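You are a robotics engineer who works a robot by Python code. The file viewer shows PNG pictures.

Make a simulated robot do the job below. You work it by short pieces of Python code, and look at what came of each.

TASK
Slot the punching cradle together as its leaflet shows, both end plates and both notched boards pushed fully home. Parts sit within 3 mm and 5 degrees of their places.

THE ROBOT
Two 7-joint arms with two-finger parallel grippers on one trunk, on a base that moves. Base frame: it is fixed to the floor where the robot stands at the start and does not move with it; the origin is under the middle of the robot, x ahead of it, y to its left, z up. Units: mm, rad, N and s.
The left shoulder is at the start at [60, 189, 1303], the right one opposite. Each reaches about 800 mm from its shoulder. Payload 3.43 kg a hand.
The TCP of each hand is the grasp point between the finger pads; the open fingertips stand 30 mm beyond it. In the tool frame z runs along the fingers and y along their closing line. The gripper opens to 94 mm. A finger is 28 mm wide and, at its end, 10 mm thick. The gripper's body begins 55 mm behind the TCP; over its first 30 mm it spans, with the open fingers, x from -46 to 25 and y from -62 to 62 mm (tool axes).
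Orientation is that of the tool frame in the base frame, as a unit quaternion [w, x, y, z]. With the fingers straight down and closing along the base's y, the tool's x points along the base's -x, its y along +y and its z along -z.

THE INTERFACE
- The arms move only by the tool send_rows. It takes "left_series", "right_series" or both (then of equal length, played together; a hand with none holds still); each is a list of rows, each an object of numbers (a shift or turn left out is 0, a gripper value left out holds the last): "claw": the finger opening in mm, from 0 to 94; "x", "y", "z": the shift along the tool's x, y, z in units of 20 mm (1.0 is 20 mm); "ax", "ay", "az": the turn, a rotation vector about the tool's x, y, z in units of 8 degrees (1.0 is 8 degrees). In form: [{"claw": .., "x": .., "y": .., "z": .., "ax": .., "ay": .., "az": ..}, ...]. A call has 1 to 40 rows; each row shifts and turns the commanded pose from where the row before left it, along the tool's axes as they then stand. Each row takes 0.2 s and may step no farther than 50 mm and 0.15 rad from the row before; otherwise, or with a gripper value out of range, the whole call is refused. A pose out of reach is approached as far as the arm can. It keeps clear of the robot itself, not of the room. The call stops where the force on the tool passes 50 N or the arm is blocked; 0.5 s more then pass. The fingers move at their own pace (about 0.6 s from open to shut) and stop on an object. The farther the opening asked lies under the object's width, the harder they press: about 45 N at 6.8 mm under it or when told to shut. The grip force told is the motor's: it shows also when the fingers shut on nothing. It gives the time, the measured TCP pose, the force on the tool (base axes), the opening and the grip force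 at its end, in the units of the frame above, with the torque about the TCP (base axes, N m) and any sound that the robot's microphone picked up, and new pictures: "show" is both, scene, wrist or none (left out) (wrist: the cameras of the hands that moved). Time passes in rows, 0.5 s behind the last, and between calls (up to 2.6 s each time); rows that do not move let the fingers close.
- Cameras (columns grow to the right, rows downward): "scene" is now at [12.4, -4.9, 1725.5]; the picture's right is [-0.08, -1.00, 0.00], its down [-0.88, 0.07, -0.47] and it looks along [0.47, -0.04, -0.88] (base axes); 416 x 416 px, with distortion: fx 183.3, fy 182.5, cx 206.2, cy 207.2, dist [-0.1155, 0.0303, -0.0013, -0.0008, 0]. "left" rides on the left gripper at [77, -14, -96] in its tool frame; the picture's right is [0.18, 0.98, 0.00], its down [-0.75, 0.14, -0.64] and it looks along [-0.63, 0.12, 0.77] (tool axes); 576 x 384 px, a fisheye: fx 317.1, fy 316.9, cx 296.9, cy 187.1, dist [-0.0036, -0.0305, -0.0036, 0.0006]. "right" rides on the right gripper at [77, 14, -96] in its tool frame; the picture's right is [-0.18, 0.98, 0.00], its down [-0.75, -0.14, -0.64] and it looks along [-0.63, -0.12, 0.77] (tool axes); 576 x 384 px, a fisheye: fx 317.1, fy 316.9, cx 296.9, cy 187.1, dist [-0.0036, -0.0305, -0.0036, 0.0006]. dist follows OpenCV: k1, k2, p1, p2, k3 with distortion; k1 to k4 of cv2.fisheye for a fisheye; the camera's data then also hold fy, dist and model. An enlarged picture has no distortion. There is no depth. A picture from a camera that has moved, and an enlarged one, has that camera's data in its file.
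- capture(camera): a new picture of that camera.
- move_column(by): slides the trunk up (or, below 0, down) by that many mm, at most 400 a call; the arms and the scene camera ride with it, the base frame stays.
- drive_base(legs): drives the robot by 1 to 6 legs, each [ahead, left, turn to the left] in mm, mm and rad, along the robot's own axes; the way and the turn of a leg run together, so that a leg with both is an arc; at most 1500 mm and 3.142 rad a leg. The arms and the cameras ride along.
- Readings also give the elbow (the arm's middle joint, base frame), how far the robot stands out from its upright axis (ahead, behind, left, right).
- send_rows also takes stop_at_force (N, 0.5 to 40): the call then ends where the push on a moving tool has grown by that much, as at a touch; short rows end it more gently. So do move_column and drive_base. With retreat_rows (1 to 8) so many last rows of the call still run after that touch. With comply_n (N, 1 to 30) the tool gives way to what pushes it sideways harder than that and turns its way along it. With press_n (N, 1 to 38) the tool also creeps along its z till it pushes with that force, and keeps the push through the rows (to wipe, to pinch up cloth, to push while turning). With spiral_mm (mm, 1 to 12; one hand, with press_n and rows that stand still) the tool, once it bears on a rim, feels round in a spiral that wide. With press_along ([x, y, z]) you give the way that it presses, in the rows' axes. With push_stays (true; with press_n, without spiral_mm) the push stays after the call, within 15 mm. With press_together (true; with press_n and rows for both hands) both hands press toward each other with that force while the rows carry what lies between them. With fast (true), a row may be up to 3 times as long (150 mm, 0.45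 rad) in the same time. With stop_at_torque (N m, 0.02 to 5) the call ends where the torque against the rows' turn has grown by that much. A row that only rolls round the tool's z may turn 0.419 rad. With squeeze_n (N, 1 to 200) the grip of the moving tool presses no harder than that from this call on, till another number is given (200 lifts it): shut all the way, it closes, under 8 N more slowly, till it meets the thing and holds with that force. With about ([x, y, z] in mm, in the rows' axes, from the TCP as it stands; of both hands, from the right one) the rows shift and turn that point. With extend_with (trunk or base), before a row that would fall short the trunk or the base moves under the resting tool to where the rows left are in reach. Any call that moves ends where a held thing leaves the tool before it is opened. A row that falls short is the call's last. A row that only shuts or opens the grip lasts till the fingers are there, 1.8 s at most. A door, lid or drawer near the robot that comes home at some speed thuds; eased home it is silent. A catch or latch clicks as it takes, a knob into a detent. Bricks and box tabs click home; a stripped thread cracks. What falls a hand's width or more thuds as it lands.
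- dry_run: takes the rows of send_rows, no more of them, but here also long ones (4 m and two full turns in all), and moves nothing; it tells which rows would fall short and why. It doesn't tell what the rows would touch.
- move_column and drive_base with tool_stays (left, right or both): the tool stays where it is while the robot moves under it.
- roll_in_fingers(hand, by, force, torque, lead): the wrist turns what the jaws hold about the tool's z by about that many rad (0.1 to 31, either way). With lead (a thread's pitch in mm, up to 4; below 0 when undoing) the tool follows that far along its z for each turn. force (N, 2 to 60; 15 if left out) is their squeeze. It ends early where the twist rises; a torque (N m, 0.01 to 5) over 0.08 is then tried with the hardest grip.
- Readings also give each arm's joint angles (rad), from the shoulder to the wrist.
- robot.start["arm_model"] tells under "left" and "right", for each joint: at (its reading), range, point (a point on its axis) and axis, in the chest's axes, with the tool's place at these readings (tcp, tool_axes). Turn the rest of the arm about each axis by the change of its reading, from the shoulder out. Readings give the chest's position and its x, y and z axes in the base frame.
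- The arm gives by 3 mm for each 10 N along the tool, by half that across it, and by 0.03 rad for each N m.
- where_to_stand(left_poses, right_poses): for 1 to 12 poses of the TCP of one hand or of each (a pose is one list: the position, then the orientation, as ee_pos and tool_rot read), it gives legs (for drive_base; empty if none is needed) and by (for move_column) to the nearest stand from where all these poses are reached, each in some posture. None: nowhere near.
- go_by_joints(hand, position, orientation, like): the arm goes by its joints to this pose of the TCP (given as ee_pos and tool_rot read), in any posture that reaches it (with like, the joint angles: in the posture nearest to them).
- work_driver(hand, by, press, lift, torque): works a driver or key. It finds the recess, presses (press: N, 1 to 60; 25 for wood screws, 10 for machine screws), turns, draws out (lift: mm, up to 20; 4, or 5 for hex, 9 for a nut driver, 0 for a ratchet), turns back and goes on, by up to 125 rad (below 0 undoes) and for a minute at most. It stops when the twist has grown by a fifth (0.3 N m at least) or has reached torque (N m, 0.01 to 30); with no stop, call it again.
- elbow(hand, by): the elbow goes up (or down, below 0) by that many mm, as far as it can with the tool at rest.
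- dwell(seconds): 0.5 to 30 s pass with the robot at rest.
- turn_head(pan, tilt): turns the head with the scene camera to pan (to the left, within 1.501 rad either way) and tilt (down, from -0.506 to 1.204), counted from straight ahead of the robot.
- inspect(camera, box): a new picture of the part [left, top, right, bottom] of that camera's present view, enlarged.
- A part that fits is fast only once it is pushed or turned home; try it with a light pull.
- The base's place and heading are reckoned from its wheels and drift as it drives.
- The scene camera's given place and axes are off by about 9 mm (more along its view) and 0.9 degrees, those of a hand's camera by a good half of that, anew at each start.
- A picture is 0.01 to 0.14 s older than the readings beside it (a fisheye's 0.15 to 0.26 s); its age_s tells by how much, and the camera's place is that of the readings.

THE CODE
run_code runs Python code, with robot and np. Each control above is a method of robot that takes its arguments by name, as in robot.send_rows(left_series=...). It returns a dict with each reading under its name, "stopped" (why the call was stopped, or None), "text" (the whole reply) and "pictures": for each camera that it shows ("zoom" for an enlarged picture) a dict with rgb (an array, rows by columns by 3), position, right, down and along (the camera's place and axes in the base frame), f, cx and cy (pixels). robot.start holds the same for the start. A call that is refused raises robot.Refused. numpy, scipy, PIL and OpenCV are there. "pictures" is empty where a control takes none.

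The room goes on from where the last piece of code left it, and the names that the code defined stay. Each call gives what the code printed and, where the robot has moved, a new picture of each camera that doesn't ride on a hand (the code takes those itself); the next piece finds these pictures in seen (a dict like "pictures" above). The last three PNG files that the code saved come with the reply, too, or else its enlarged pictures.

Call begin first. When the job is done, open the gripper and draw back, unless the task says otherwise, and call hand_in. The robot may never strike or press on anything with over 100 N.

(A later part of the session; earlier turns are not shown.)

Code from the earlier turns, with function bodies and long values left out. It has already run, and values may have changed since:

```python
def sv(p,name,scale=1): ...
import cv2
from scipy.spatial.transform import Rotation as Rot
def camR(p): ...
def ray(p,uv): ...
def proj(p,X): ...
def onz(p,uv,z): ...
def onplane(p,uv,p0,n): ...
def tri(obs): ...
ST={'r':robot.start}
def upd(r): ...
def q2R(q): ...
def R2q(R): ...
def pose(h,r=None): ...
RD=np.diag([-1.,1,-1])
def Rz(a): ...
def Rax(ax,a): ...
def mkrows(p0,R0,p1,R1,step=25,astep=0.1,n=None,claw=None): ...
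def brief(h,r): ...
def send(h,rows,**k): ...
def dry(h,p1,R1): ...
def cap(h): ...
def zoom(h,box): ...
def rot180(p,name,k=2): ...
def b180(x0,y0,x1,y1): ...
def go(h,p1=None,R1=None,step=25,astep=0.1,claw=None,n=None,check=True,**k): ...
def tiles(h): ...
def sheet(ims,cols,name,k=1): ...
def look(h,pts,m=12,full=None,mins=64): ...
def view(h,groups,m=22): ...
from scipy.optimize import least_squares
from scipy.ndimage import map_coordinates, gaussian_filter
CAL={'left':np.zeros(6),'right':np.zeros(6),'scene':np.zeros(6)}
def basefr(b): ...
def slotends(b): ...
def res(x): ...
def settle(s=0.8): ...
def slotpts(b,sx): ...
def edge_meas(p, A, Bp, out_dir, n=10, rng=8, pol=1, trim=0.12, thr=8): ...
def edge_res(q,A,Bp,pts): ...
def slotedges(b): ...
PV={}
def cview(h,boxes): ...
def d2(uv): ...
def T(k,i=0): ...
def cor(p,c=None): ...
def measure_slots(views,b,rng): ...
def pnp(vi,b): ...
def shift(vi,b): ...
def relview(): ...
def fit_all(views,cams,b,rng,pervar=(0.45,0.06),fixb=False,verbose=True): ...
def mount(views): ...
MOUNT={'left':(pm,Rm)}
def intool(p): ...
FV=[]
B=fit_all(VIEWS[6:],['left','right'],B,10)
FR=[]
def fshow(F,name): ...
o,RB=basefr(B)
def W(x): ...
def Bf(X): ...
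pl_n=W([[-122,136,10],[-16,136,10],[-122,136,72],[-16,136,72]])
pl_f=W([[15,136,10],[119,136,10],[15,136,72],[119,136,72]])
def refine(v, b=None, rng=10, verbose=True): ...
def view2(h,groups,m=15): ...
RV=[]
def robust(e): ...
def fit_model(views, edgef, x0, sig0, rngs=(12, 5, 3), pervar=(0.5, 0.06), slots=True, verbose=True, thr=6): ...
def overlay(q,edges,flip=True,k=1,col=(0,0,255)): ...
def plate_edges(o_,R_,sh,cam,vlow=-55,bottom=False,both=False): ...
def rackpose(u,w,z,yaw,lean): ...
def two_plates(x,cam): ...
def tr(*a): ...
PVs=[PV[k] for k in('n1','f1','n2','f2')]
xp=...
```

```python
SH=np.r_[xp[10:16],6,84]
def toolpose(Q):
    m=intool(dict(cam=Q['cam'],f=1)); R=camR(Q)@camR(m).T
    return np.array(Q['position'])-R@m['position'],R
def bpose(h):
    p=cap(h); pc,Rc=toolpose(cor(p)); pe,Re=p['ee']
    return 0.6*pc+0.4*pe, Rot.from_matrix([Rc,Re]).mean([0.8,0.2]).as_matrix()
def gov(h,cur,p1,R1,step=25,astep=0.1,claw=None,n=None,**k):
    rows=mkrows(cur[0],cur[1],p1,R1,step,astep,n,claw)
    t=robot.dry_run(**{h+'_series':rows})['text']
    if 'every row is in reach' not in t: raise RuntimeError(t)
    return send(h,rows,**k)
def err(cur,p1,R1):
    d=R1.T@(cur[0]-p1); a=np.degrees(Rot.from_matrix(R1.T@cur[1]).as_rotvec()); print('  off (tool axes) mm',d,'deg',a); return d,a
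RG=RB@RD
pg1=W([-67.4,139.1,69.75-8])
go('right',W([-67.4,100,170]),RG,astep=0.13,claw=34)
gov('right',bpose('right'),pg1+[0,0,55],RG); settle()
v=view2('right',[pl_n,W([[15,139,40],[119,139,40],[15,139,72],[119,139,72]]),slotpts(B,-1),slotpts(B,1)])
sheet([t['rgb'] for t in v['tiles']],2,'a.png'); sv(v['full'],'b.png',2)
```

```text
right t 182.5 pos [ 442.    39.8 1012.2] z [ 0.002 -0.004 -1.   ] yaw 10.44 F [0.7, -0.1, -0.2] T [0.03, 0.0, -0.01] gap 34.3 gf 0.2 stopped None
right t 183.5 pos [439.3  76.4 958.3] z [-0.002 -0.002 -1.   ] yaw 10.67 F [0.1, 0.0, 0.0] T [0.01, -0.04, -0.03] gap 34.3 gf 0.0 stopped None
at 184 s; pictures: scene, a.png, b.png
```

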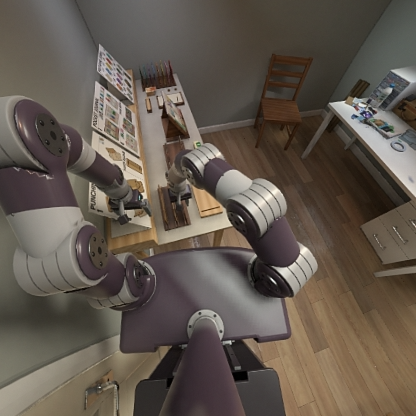

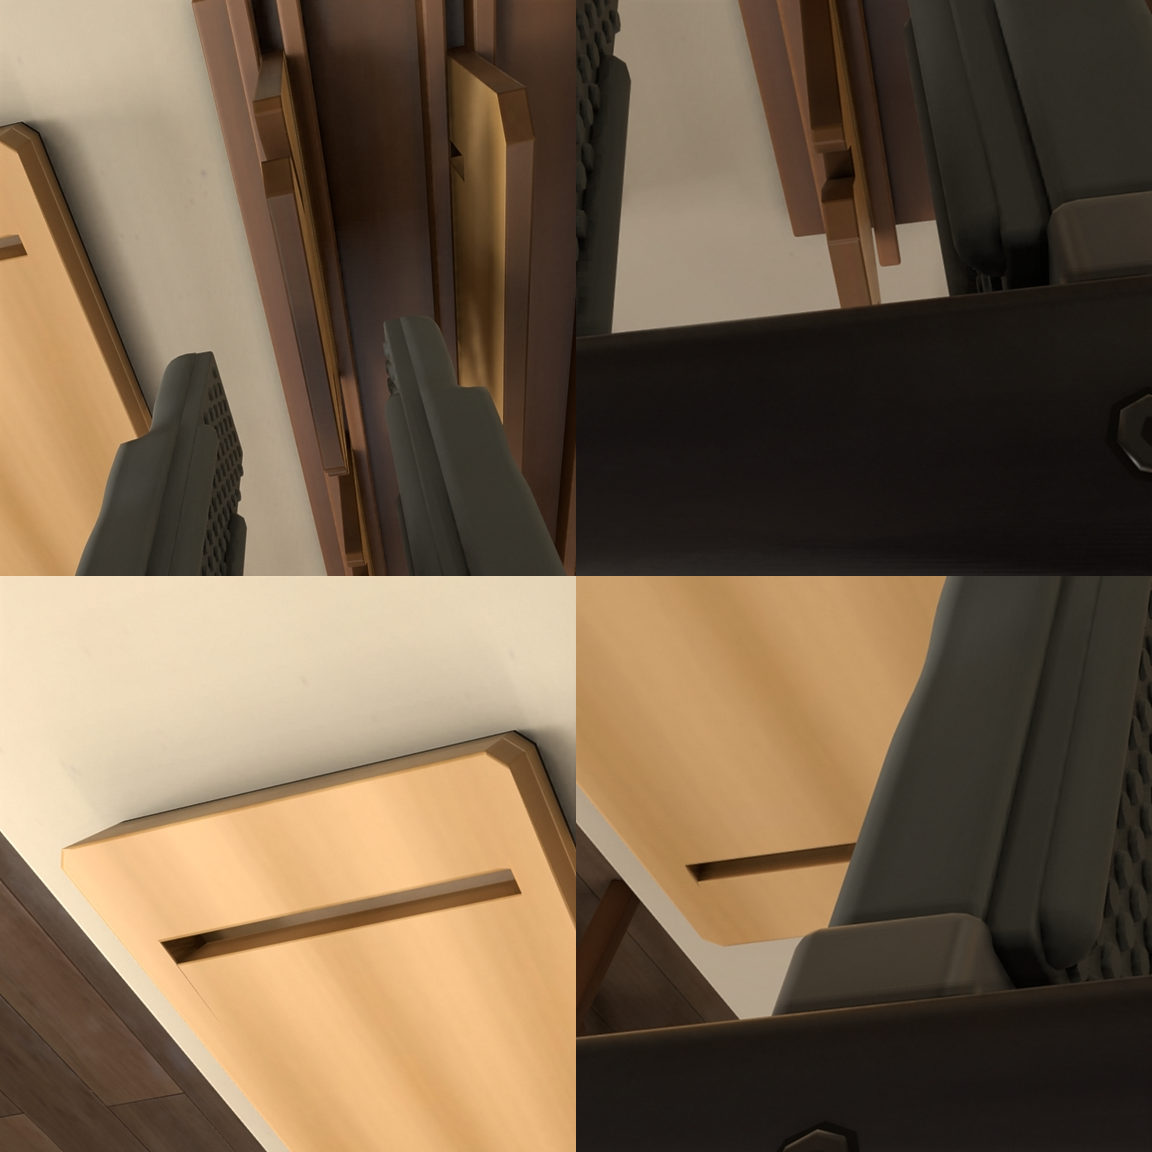

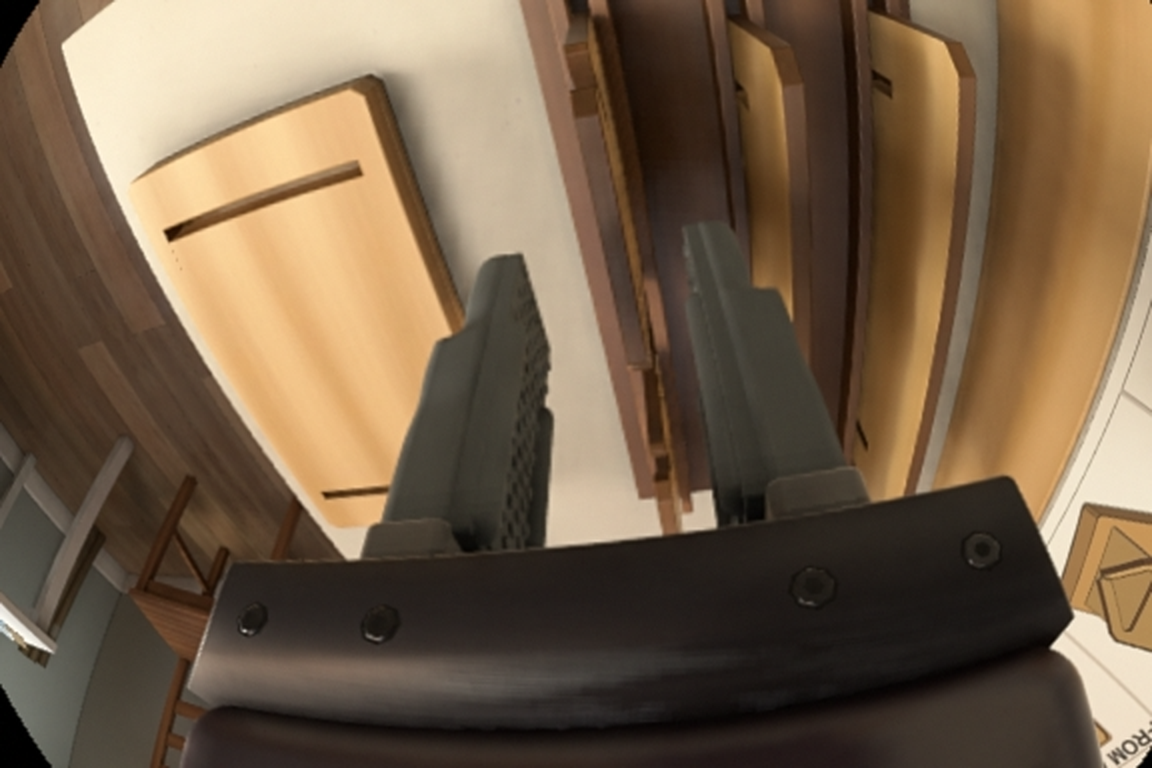

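```python
def plate_poly(sh):
    hw,ut,va,th,sw,sb,t,H=sh
    a=np.array([1,1])/2**.5; n=np.array([-1,1])/2**.5; c=np.array([0,-va])
    half=[(ut+0.4,0),(41.9,-5.7),c+a*(sb+22)+sw*n,c+a*sb+sw*n,c+a*sb-sw*n,c+a*(sb+22)-sw*n,(48.6,-12.3),(hw,-14.3),(hw,-H+2),(hw-2,-H)]
    half=np.array([np.array(h_,float) for h_ in half])
    return np.r_[half,(half*[-1,1])[::-1]]
def prism(o_,R_,poly,t):
    E=[];n=len(poly)
    pt=lambda p,w:o_+R_@np.array([p[0],w,p[1]])
    for i in range(n):
        for w in(-t/2,t/2): E.append((pt(poly[i],w),pt(poly[(i+1)%n],w)))
        E.append((pt(poly[i],-t/2),pt(poly[i],t/2)))
    return E
Q=refine(v); cur=toolpose(Q[0]); err(cur,pg1,RG)
gov('right',cur,pg1,RG,step=12,stop_at_force=8); settle()
v=view2('right',[W([[-122,139,-10],[-122,139,72],[-85,139,72]]),slotpts(B,-1)])
Q=refine(v); cur=toolpose(Q[0]); err(cur,pg1,RG)
P1=rackpose(*xp[:5])
sheet([overlay(Q[0],[],False,1.5),overlay(Q[0],prism(*P1,plate_poly(SH),6),False,1.5)],2,'a.png')
```

```text
refine [-0.209 -0.033  1.124  0.045 -0.004  0.013] n 44 med 0.11144311409507145
  off (tool axes) mm [ -0.374  -1.152 -54.099] deg [-0.273  0.01   0.178]
right t 186.8 pos [438.6  75.5 907.5] z [-0.     0.004 -1.   ] yaw 10.78 F [-0.2, 0.4, -0.5] T [-0.02, 0.03, -0.01] gap 34.3 gf 0.1 stopped None
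refine [-0.954  1.052 -0.089 -0.04  -0.047 -0.025] n 28 med 0.07330738626910516
  off (tool axes) mm [-0.793 -1.279 -2.485] deg [-0.201 -0.028  0.172]
at 188 s; pictures: scene, a.png
```

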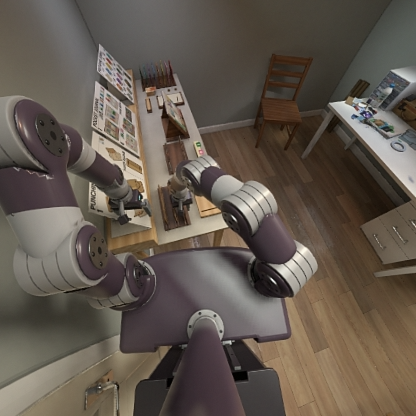

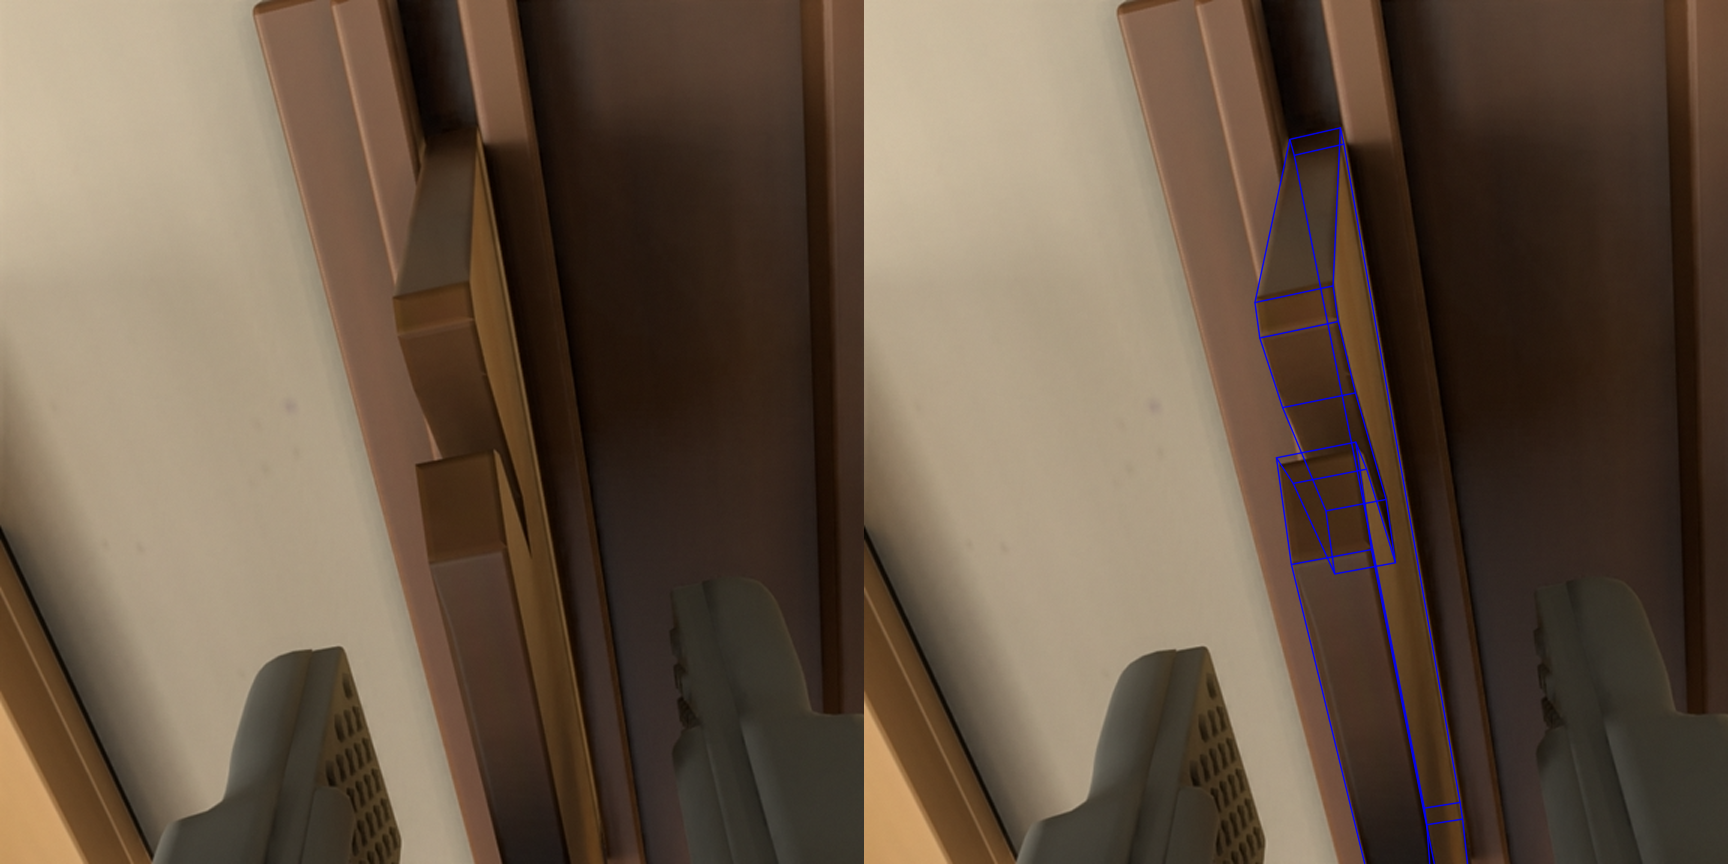

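```python
def vpose(h,groups):
    v=view2(h,groups); Q=refine(v); return toolpose(Q[0]),v
for i in range(2):
    gov('right',cur,pg1,RG); settle()
    cur,v=vpose('right',[W([[-122,139,-10],[-122,139,72],[-85,139,72]]),slotpts(B,-1)]); d,a=err(cur,pg1,RG)
    if abs(d[1])<0.5: break
r=send('right',[dict(claw=12)]); r=send('right',[dict(claw=0)],squeeze_n=200); settle()
cur,vg=vpose('right',[W([[-122,139,-10],[-122,139,72],[-85,139,72]]),slotpts(B,-1)]); err(cur,pg1,RG)
Q=vg['Q']; print(ST['r']['right_force'],ST['r']['right_finger_gap'])
sheet([overlay(Q[0],[],False,1.5),overlay(Q[0],prism(*P1,plate_poly(SH),6),False,1.5)],2,'a.png')
```

```text
right t 188.2 pos [438.   76.7 904.4] z [ 0.004 -0.004 -1.   ] yaw 11.14 F [0.0, -0.7, 0.8] T [0.03, 0.0, 0.0] gap 34.3 gf 0.0 stopped None
refine [ 0.367  1.487 -0.356 -0.063 -0.049 -0.025] n 28 med 0.07453954359994928
  off (tool axes) mm [-0.164  0.545  0.814] deg [ 0.29  -0.17  -0.198]
right t 189.3 pos [437.9  76.5 904.3] z [ 0.004 -0.004 -1.   ] yaw 11.14 F [0.9, 0.0, 0.1] T [-0.02, 0.0, -0.01] gap 34.3 gf 0.0 stopped None
refine [ 0.321  1.461 -0.346 -0.063 -0.045 -0.032] n 28 med 0.0682664174961937
  off (tool axes) mm [-0.142  0.508  0.839] deg [ 0.291 -0.169 -0.204]
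right t 190.7 pos [438.3  77.  905.5] z [ 0.005 -0.006 -1.   ] yaw 11.14 F [0.3, -0.3, -0.2] T [0.0, -0.02, 0.01] gap 12.2 gf 0.1 stopped None
right t 191.3 pos [438.   78.2 904.8] z [-0.     0.004 -1.   ] yaw 11.14 F [0.3, 0.2, 0.2] T [0.01, 0.04, 0.03] gap 9.3 gf 45.1 stopped None
refine [-1.641  1.826  0.79  -0.071 -0.012 -0.01 ] n 28 med 0.1199573521665544
  off (tool axes) mm [-0.858  0.229 -0.289] deg [-0.065 -0.135 -0.166]
[-0.2, -0.1, 0.2] 9.3
at 192 s; pictures: scene, a.png
```

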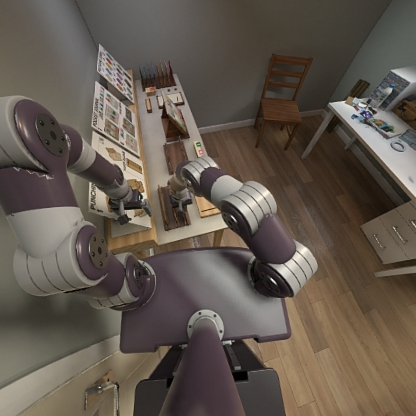

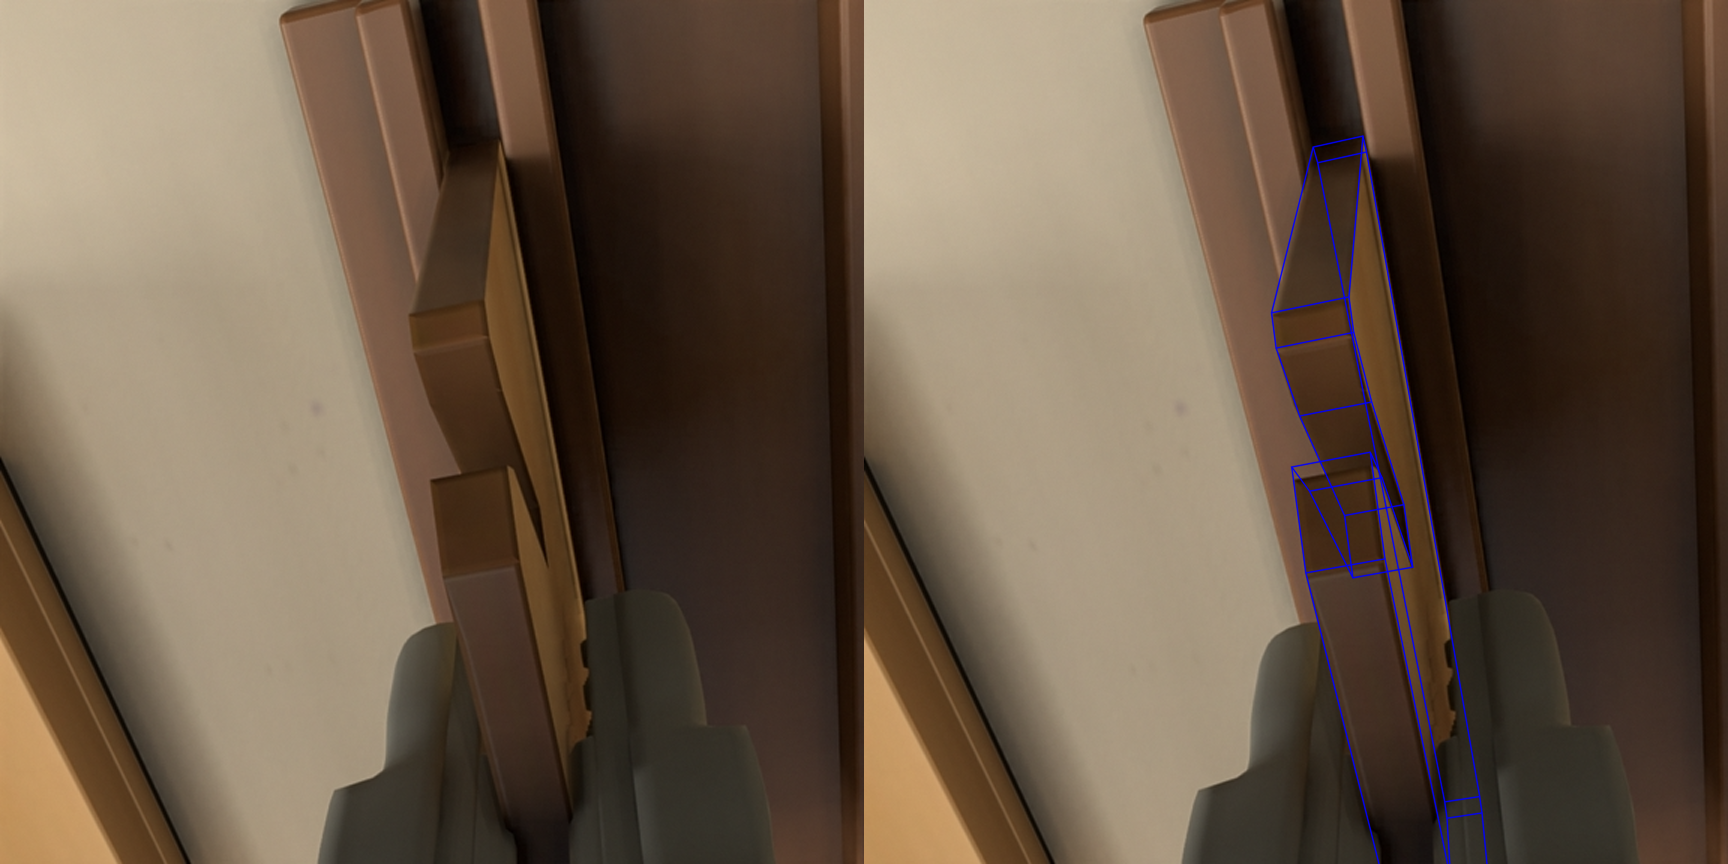

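```python
G1=(cur[1].T@(P1[0]-cur[0]),cur[1].T@P1[1]); print(G1)
r=gov('right',cur,cur[0]+[0,0,30],cur[1],step=8,stop_at_force=15)
r=go('right',cur[0]+[0,0,110],cur[1])
RI=RB@Rz(90)@RD
r=go('right',W([-B[4],0,76+45]),RI); settle()
print(ST['r']['right_joint angles'])
p=cap('right'); sv(p,'a.png',2)
```

```text
(array([ 0.833, -0.266, -7.843]), array([[-1.   , -0.003, -0.002],
       [-0.003,  1.   ,  0.002],
       [ 0.002,  0.002, -1.   ]]))
right t 193.8 pos [438.7  78.1 935.5] z [-0.     0.004 -1.   ] yaw 11.14 F [0.0, -0.2, -0.7] T [-0.01, -0.01, 0.01] gap 9.3 gf 45.1 stopped None
right t 195.2 pos [ 435.8   76.3 1014.7] z [ 0.001 -0.006 -1.   ] yaw 10.55 F [-0.3, -0.1, -0.7] T [0.01, 0.03, -0.03] gap 9.3 gf 45.2 stopped None
right t 199.0 pos [449.5 -64.3 961.9] z [-0.001  0.006 -1.   ] yaw 101.03 F [-0.4, 1.1, -0.5] T [0.02, -0.01, 0.02] gap 9.3 gf 44.7 stopped None
[-0.309, 0.764, 0.688, 1.3, 0.012, 0.387, -1.464]
at 200 s; pictures: scene, a.png
```

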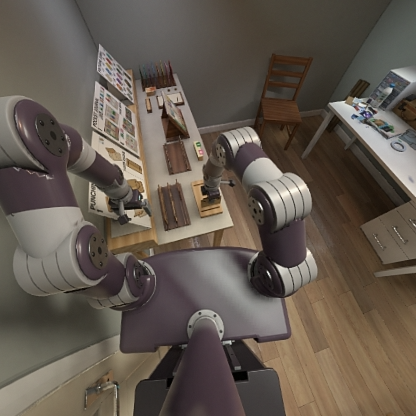

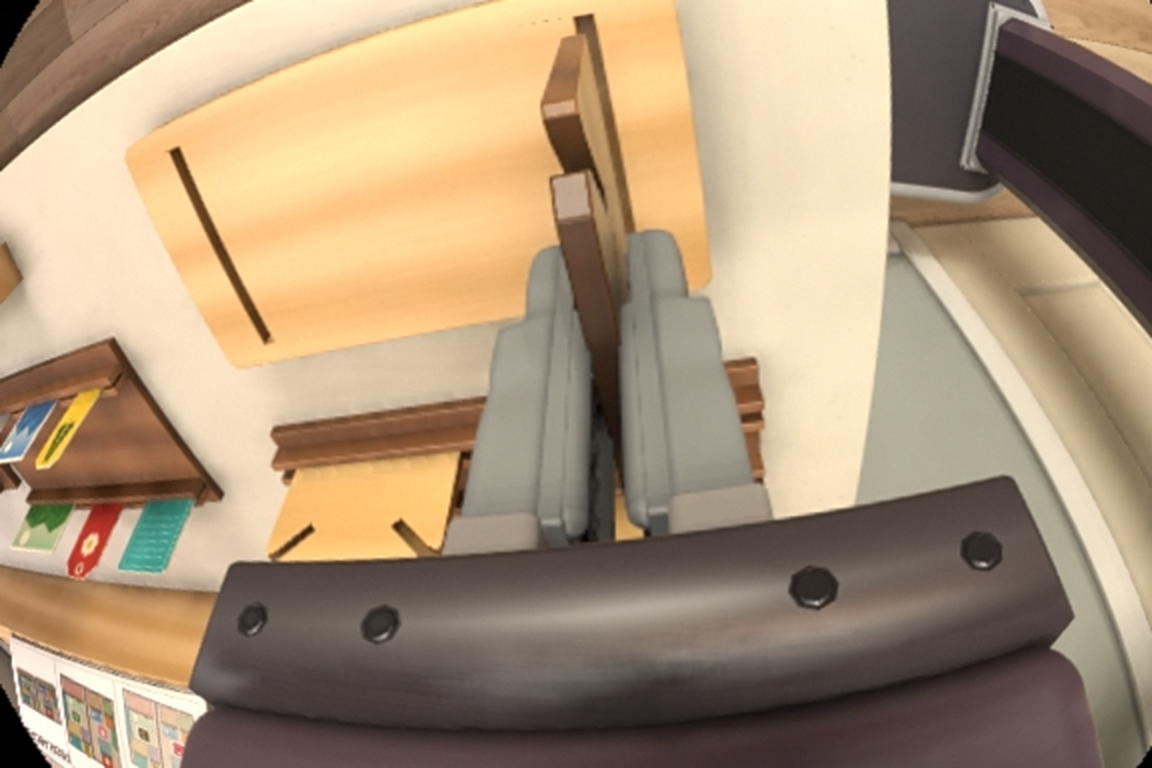

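```python
go('left',W([-215,125,170]),Rz(-42)@RD); settle()
p=cap('left'); rot180(p,'a.png')
cr=bpose('right')
def held(cur,G): return cur[0]+cur[1]@G[0],cur[1]@G[1]
Ph=held(cr,G1)
pts=np.array([e[0] for e in prism(*Ph,plate_poly(SH),6)])
vl=view2('left',[pts,slotpts(B,-1),slotpts(B,1)])
Q=refine(vl)
sheet([overlay(Q[0],[],True,1.5),overlay(Q[0],prism(*Ph,plate_poly(SH),6),True,1.5)],2,'b.png')
```

```text
left t 202.3 pos [ 294.4   31.3 1013.6] z [ 0.  0. -1.] yaw -42.09 F [0.8, -0.8, 0.2] T [0.03, -0.01, 0.04] gap 93.7 gf 0.0 stopped None
refine [ 1.534  1.79   1.009  0.004 -0.046 -0.034] n 78 med 0.19192458589371741
at 203 s; pictures: scene, a.png, b.png
```

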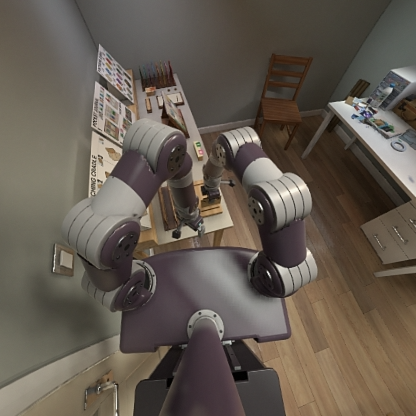

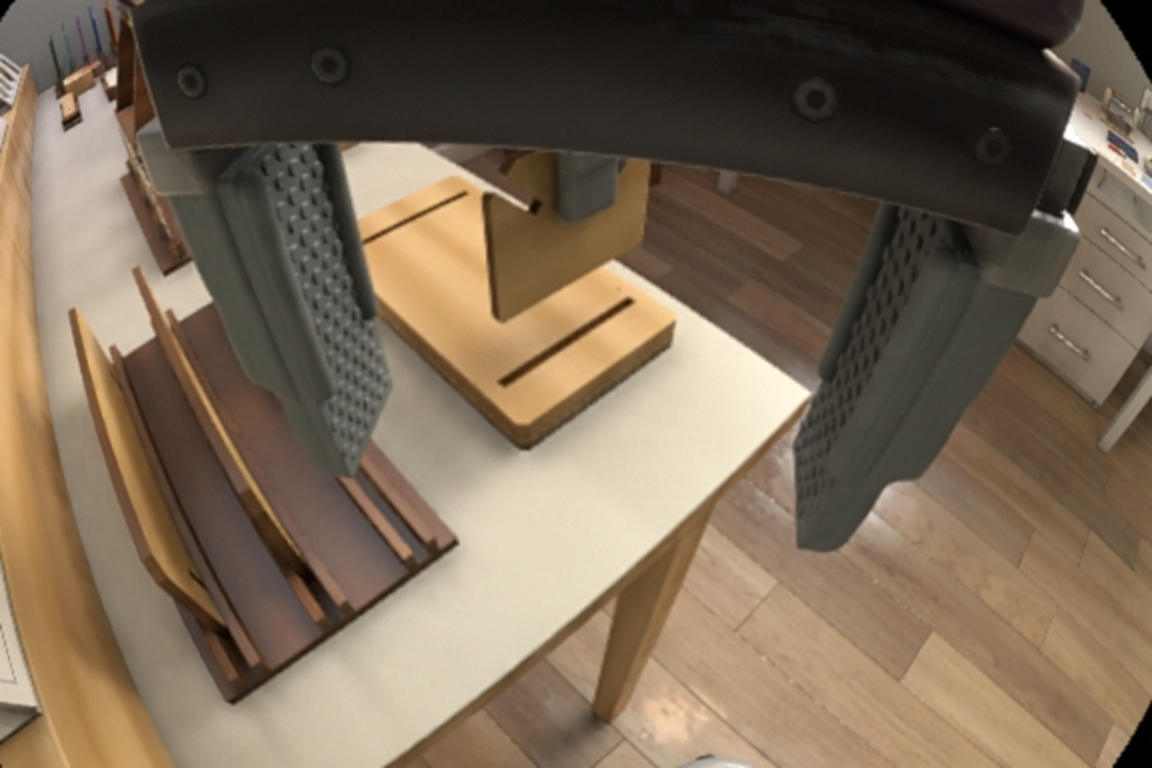

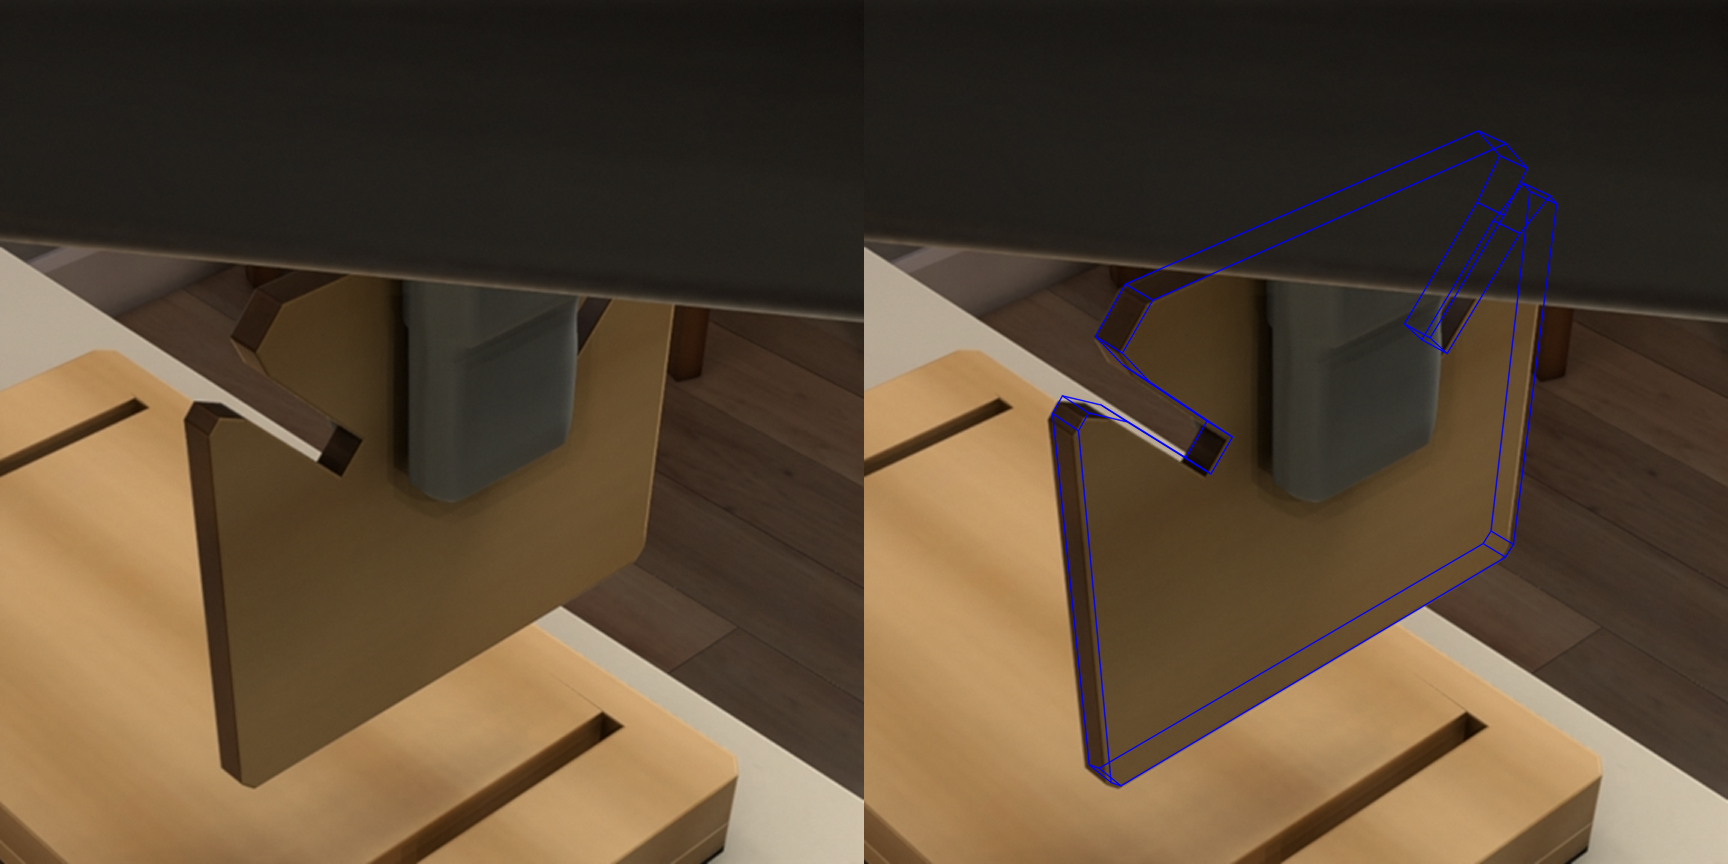

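```python
def tool_for(Pt,G): R=Pt[1]@G[1].T; return Pt[0]-R@G[0],R
def slot_target(sx,h,tilt=0):  # plate bottom h above base top
    R=RB@Rz(90)@Rax([0,1,0],tilt); return W([sx*B[4],0,h])+R@[0,0,SH[7]],R
def held_plate_edges(o_,R_,sh,cam):
    hw,ut,va,th,sw,sb,t,H=sh; c=R_.T@(cam-o_); sg=np.sign(c[1]); su=np.sign(c[0])
    pt=lambda u,v,w:o_+R_@np.array([u,w,v]); dr=lambda u,v,w=0:R_@np.array([u,w,v])
    own=abs(c[1])<30
    E=[(pt(su*hw,-17,sg*t/2),pt(su*hw,-H+5,sg*t/2),dr(-su,0,0)+(dr(0,0,sg) if own else 0),10,1),
       (pt(su*hw,-17,-sg*t/2),pt(su*hw,-H+5,-sg*t/2),dr(0,0,-sg),10,1 if own else 0)]
    if own:
        E.append((pt(su*(hw-4),-H,sg*t/2),pt(su*5,-H,sg*t/2),dr(0,0,sg),8,0))
        E.append((pt(su*ut,0,-sg*t/2),pt(su*17,0,-sg*t/2),dr(0,0,-sg),4,1))
        E.append((pt(su*ut,0,sg*t/2),pt(su*17,0,sg*t/2),dr(0,0,sg),4,1))
    else:
        E.append((pt(-su*hw,-17,sg*t/2),pt(-su*hw,-H+5,sg*t/2),dr(su,0),10,0))
        E.append((pt(-hw+4,-H,sg*t/2),pt(hw-4,-H,sg*t/2),dr(0,1),12,0))
        E+= [(a,b,d,n,0) for a,b,d,n,pol in plate_edges(o_,R_,sh,cam)[1:] if n!=8 and (R_.T@(a-o_))[0]*su>0]
    return E
def pert(P0,x): # about the bottom middle, plate axes
    R=P0[1]@Rot.from_rotvec(np.radians(x[3:6])).as_matrix(); b=P0[0]-P0[1]@[0,0,SH[7]]+P0[1]@x[:3]
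    return b+R@[0,0,SH[7]],R
def meas_plate(sx,G,fitH=False,name='a.png'):
    cr=bpose('right'); Ph=held(cr,G)
    pts=np.array([e[0] for e in prism(*Ph,plate_poly(SH),6)])
    ownpts=Ph[0]+np.array([[-52,0,-84],[-52,0,-10],[-10,0,-84],[-30,0,0]])@Ph[1].T
    vr=view2('right',[ownpts,slotpts(B,-sx)])
    vl=view2('left',[np.r_[pts,slotpts(B,sx)],slotpts(B,-sx)],m=6)
    def ef(x,cam):
        sh=SH.copy(); sh[7]+=x[6]; sh[6]+=x[7]; return held_plate_edges(*pert(Ph,x),sh,cam)
    return cr,Ph,vr,vl,ef
pt,Rt=tool_for(slot_target(-1,5),G1)
gov('right',bpose('right'),pt,Rt,step=12,stop_at_force=6); settle()
cr,Ph,vr,vl,ef=meas_plate(-1,G1)
print(Bf(Ph[0]), RB.T@Ph[1])
sheet([overlay(cor(t),ef(np.zeros(8),cor(t)['position'])+slotedges(B),t['cam']=='left',1.3) for t in vr['tiles']+vl['tiles']],2,'a.png')
```

```text
right t 205.8 pos [446.3 -60.7 925. ] z [-0.002  0.004 -1.   ] yaw 101.28 F [0.0, -0.4, -0.4] T [0.01, 0.0, 0.02] gap 9.3 gf 44.9 stopped None
[-84.248   2.121  89.209] [[-0.006 -1.     0.001]
 [ 1.    -0.006 -0.002]
 [ 0.002  0.     1.   ]]
at 207 s; pictures: scene, a.png
```

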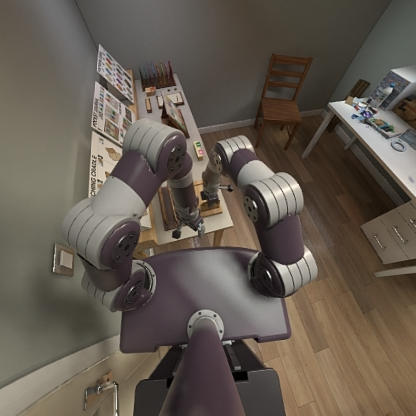

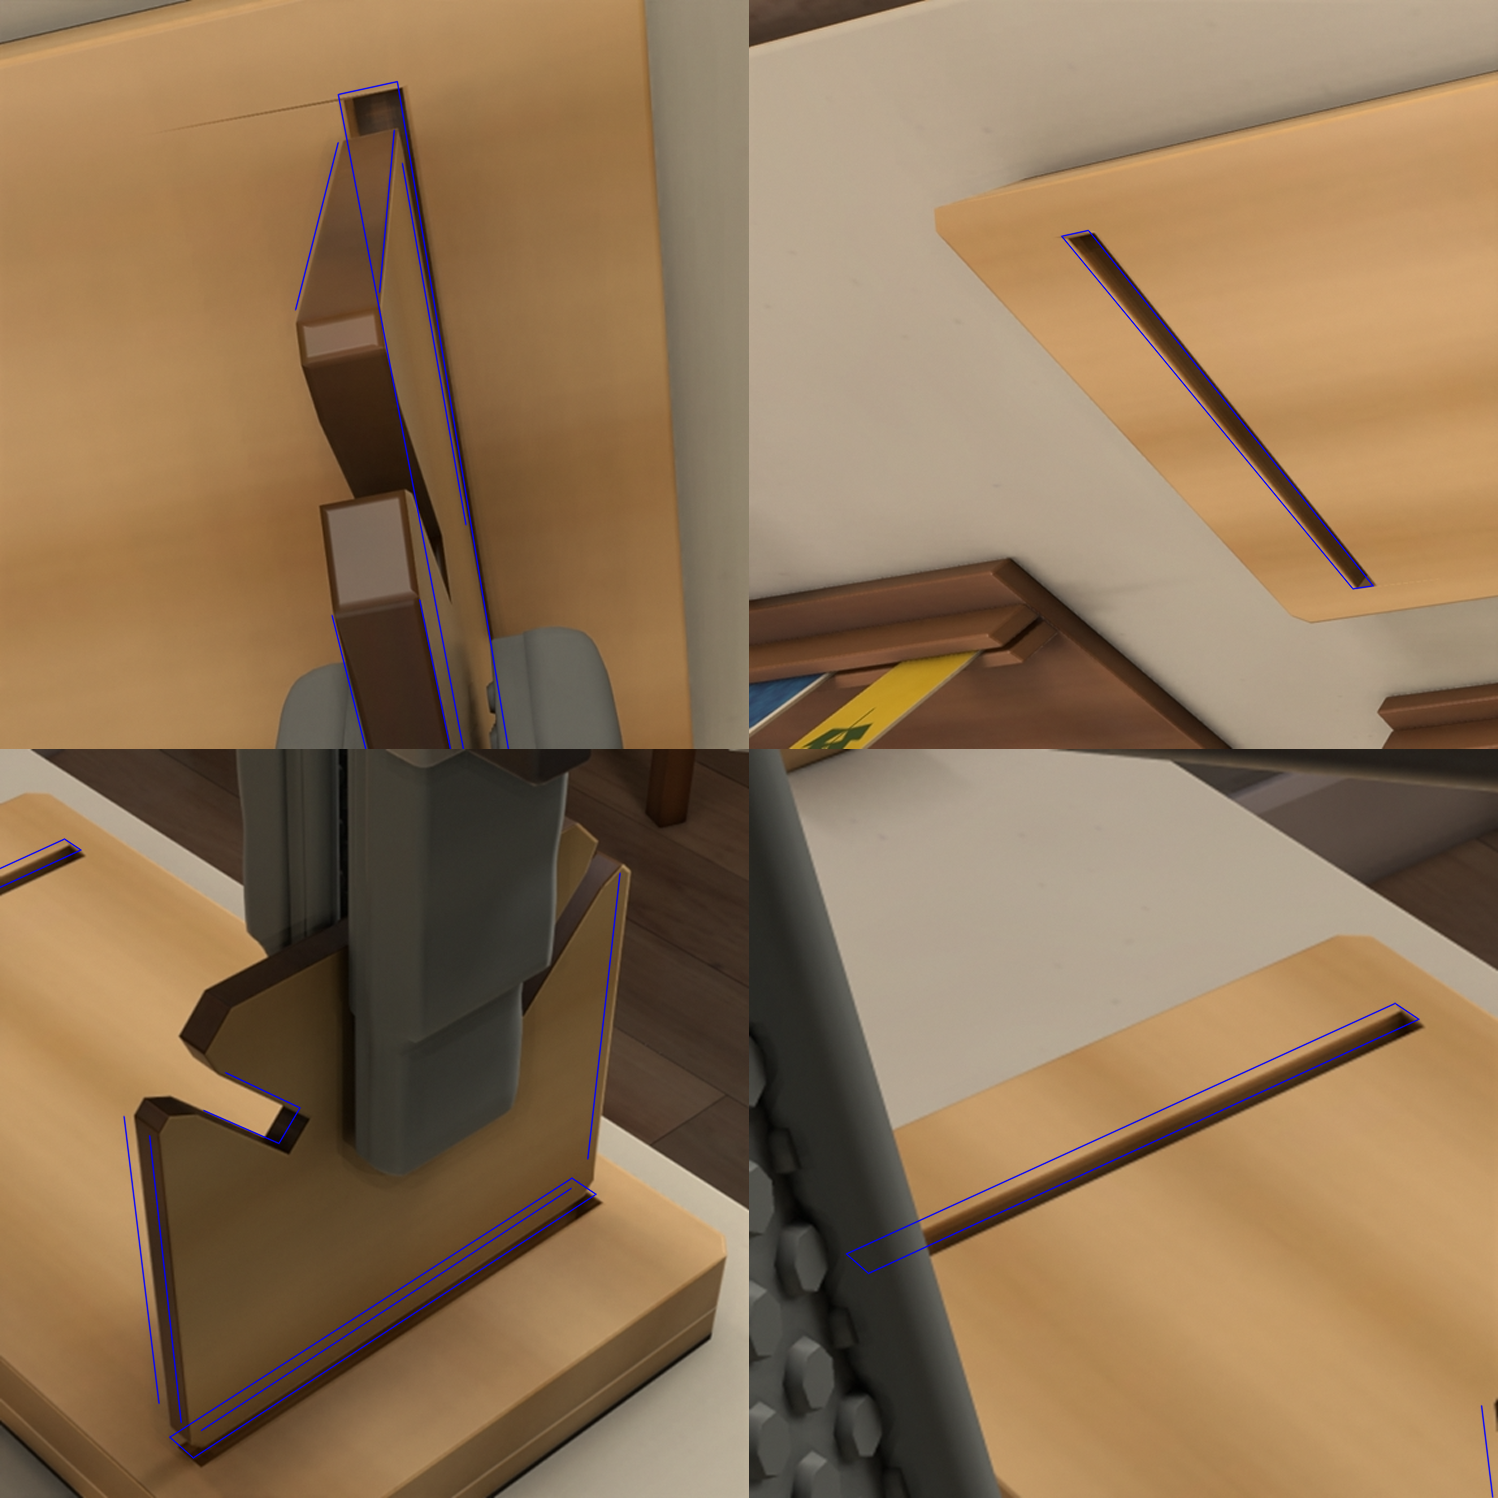

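```python
def vis_slot(sx,cam,other=True):
    SE=[(a,b,d,n,1) for a,b,d,n in slotedges(B)]; mine=SE[:4] if sx==1 else SE[4:]; oth=SE[4:] if sx==1 else SE[:4]
    c=Bf(cam); i=3 if c[0]<sx*B[4] else 1; E=list(oth) if other else []
    a,b,d,n,pol=mine[i]
    if abs(c[0]-sx*B[4])<30:
        if Bf(a)[1]*c[1]<0: a,b=b,a
        E+=[(a,a+(b-a)*0.5,d,10,1),mine[0] if c[1]<0 else mine[2]]
    else:
        E.append(mine[i])
        for a,b,d,n,pol in(mine[0],mine[2]):
            if (Bf(a)[0]-sx*B[4])*(c[0]-sx*B[4])<0: a,b=b,a
            E.append((a,a+(b-a)*0.6,d,3,1))
    return E
vl['dx']=np.array([1.534,1.79,1.009,0.004,-0.046,-0.034])
ef2=lambda x,cam: ef(x,cam)+vis_slot(-1,cam)
x=fit_model([vr,vl],ef2,np.zeros(8),[2,1,1.5,.4,.4,.4,1,.2],rngs=(7,4,3),pervar=(1.2,0.12),slots=False,thr=3)
print(vr['dx'],vl['dx'])
Pm=pert(Ph,x); err((Pm[0]-Pm[1]@[0,0,84+x[6]],Pm[1]),W([-B[4],0,0]),RB@Rz(90))
sheet([overlay(q,ef2(x,q['position']),q['cam']=='left',1.5) for q in [vr['Q'][0],vl['Q'][0]]],2,'a.png')
```

```text
x [-0.373 -0.081 -0.46   0.065  0.01   0.037  0.585 -0.117] 
sd [0.069 0.04  0.114 0.065 0.056 0.051 0.125 0.023] n 174 med 0.121 inl 0.98
[-0.124 -0.708 -0.489 -0.123 -0.124 -0.066] [ 2.143  1.844  0.87   0.017 -0.132 -0.051]
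  off (tool axes) mm [ 1.92  -0.208  4.164] deg [ 0.094 -0.105  0.409]
at 207 s; pictures: a.png
```

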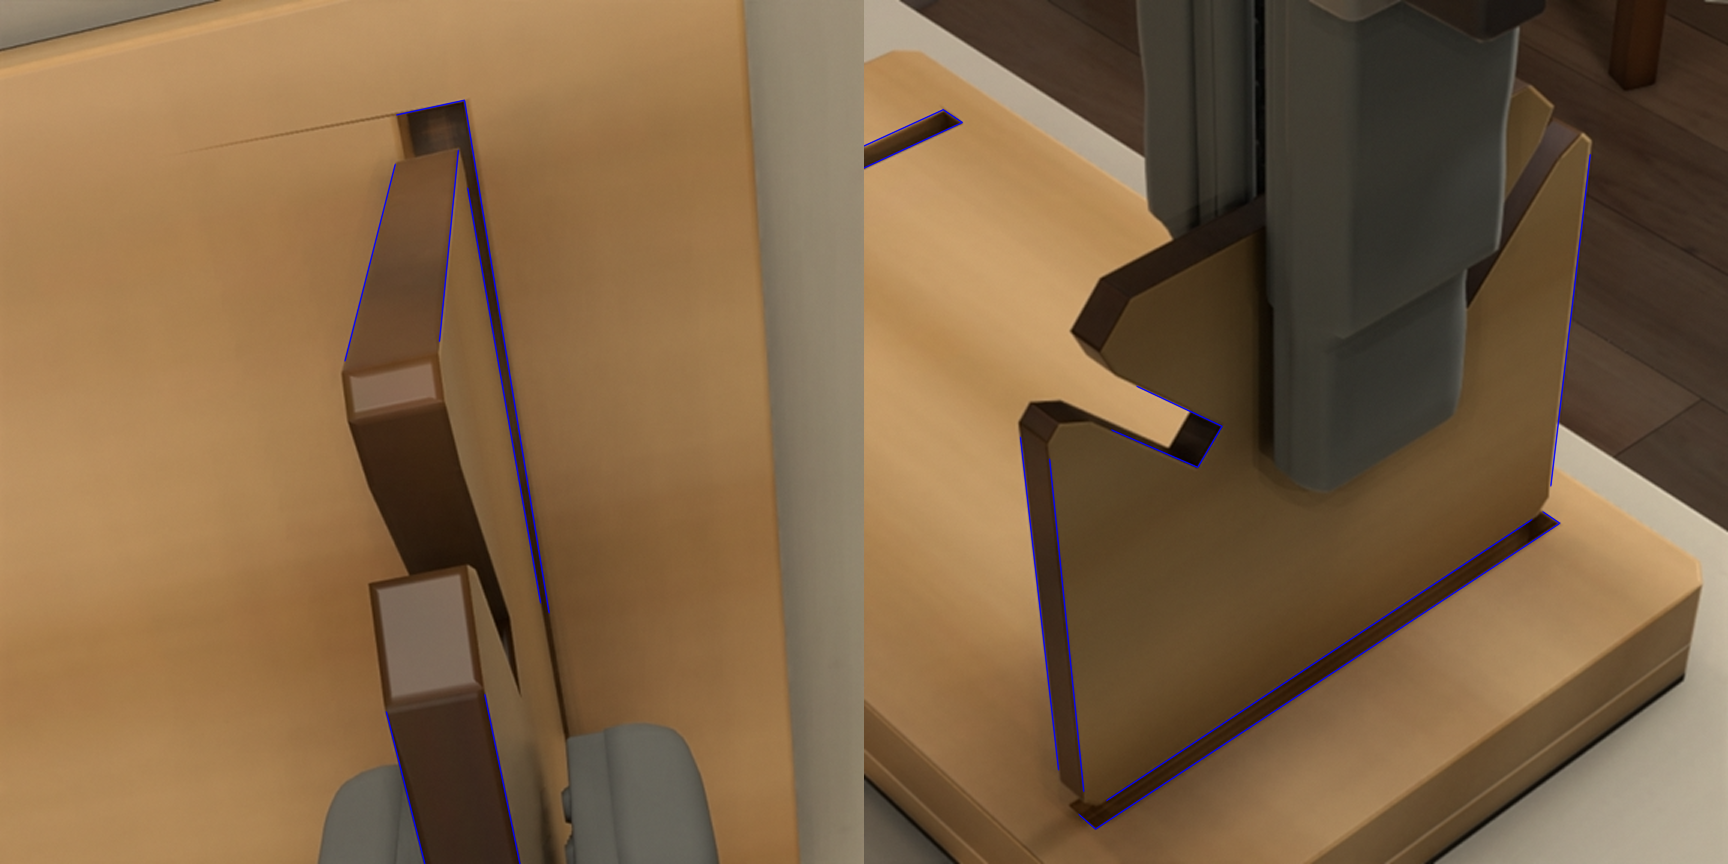

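```python
SH[7]=84+x[6]; SH[6]=6+x[7]
cur=toolpose(vr['Q'][0]); G1=(cur[1].T@(Pm[0]-cur[0]),cur[1].T@Pm[1]); print(G1)
def own_plate(sx,G,other=True,extra=None,show=True):
    p=cap('right'); Ph=held(toolpose(cor(p)),G)
    ownpts=Ph[0]+np.array([[-54,0,-88],[-52,0,-10],[-10,0,-84],[-30,0,0]])@Ph[1].T
    T=[look('right',ownpts,15,cor(p)),look('right',slotpts(B,-sx) if extra is None else extra[0],15,cor(p))]
    v=dict(cam='right',tiles=T)
    e=lambda x,cam: vis_slot(sx,cam,other)+([] if extra is None else extra[1](cam))
    fit_model([v],e,[0.],[1.],rngs=(12,5,3),pervar=(1.2,0.12),slots=False,thr=3,verbose=False)
    cur=toolpose(v['Q'][0]); Ph=held(cur,G)
    cs=[Bf(Ph[0]+Ph[1]@[u,0,-SH[7]])-[sx*B[4],0,0] for u in(-48.6,48.6)]
    Rr=(RB@Rz(90)).T@Ph[1]
    print('corners (across,along,up)',cs[0],cs[1],'rot',np.degrees(Rot.from_matrix(Rr).as_rotvec()),'dx',v['dx'])
    if show: sheet([overlay(q,e(0,q['position'])+held_plate_edges(*Ph,SH,q['position']),False,1.3) for q in v['Q']],2,'a.png')
    return cur,cs,v
def corner_target(sx,h,tilt,along=-48.3,across=0):
    R=RB@Rz(90)@Rax([0,1,0],-tilt); c=W([sx*B[4]+across,along,h]); return c-R@[-48.6,0,-SH[7]],R
Pt=corner_target(-1,1.5,2.5,-47.8)
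for i in range(4):
    gov('right',cur,*tool_for(Pt,G1),stop_at_force=4); settle()
    cur,cs,v=own_plate(-1,G1)
    if abs(cs[0][0])<0.2 and abs(cs[0][1]+47.8)<0.8: break
```

```text
(array([ 0.504, -0.378, -7.57 ]), array([[-1.   , -0.002, -0.004],
       [-0.002,  1.   , -0.002],
       [ 0.004, -0.002, -1.   ]]))
right t 207.3 pos [447.4 -65.2 924.6] z [-0.01   0.042 -0.999] yaw 100.87 F [0.3, 0.6, -0.4] T [0.0, -0.02, 0.0] gap 9.3 gf 45.2 stopped None
corners (across,along,up) [  0.266 -48.624   1.44 ] [ 0.432 48.503  5.199] rot [ 0.143 -2.217 -0.095] dx [-0.686  0.208  0.273 -0.062 -0.059  0.022]
right t 208.6 pos [447.6 -66.  924.9] z [-0.     0.05  -0.999] yaw 100.89 F [-0.2, 0.4, 0.6] T [0.04, 0.0, -0.03] gap 9.3 gf 45.0 stopped None
corners (across,along,up) [  0.685 -48.348   2.268] [ 0.795 48.753  6.638] rot [-0.398 -2.577 -0.074] dx [-0.559 -0.525  0.607 -0.051 -0.005 -0.024]
right t 210.1 pos [447.1 -66.  922.7] z [-0.009  0.049 -0.999] yaw 100.96 F [0.0, -0.6, -0.5] T [-0.03, 0.01, 0.0] gap 9.3 gf 44.8 stopped None
corners (across,along,up) [ -0.111 -46.986   0.271] [ 0.032 50.099  4.998] rot [ 0.082 -2.788 -0.082] dx [-1.057  0.373  1.021 -0.108  0.036 -0.025]
right t 211.4 pos [446.2 -64.2 924.6] z [-0.014  0.043 -0.999] yaw 101.44 F [-0.6, 0.0, -0.3] T [0.01, -0.01, 0.02] gap 9.3 gf 44.7 stopped None
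corners (across,along,up) [  0.044 -47.447   1.827] [-0.652 49.671  5.753] rot [ 0.318 -2.314  0.417] dx [-1.621  0.077  0.174 -0.143 -0.101  0.028]
at 212 s; pictures: scene, a.png
```

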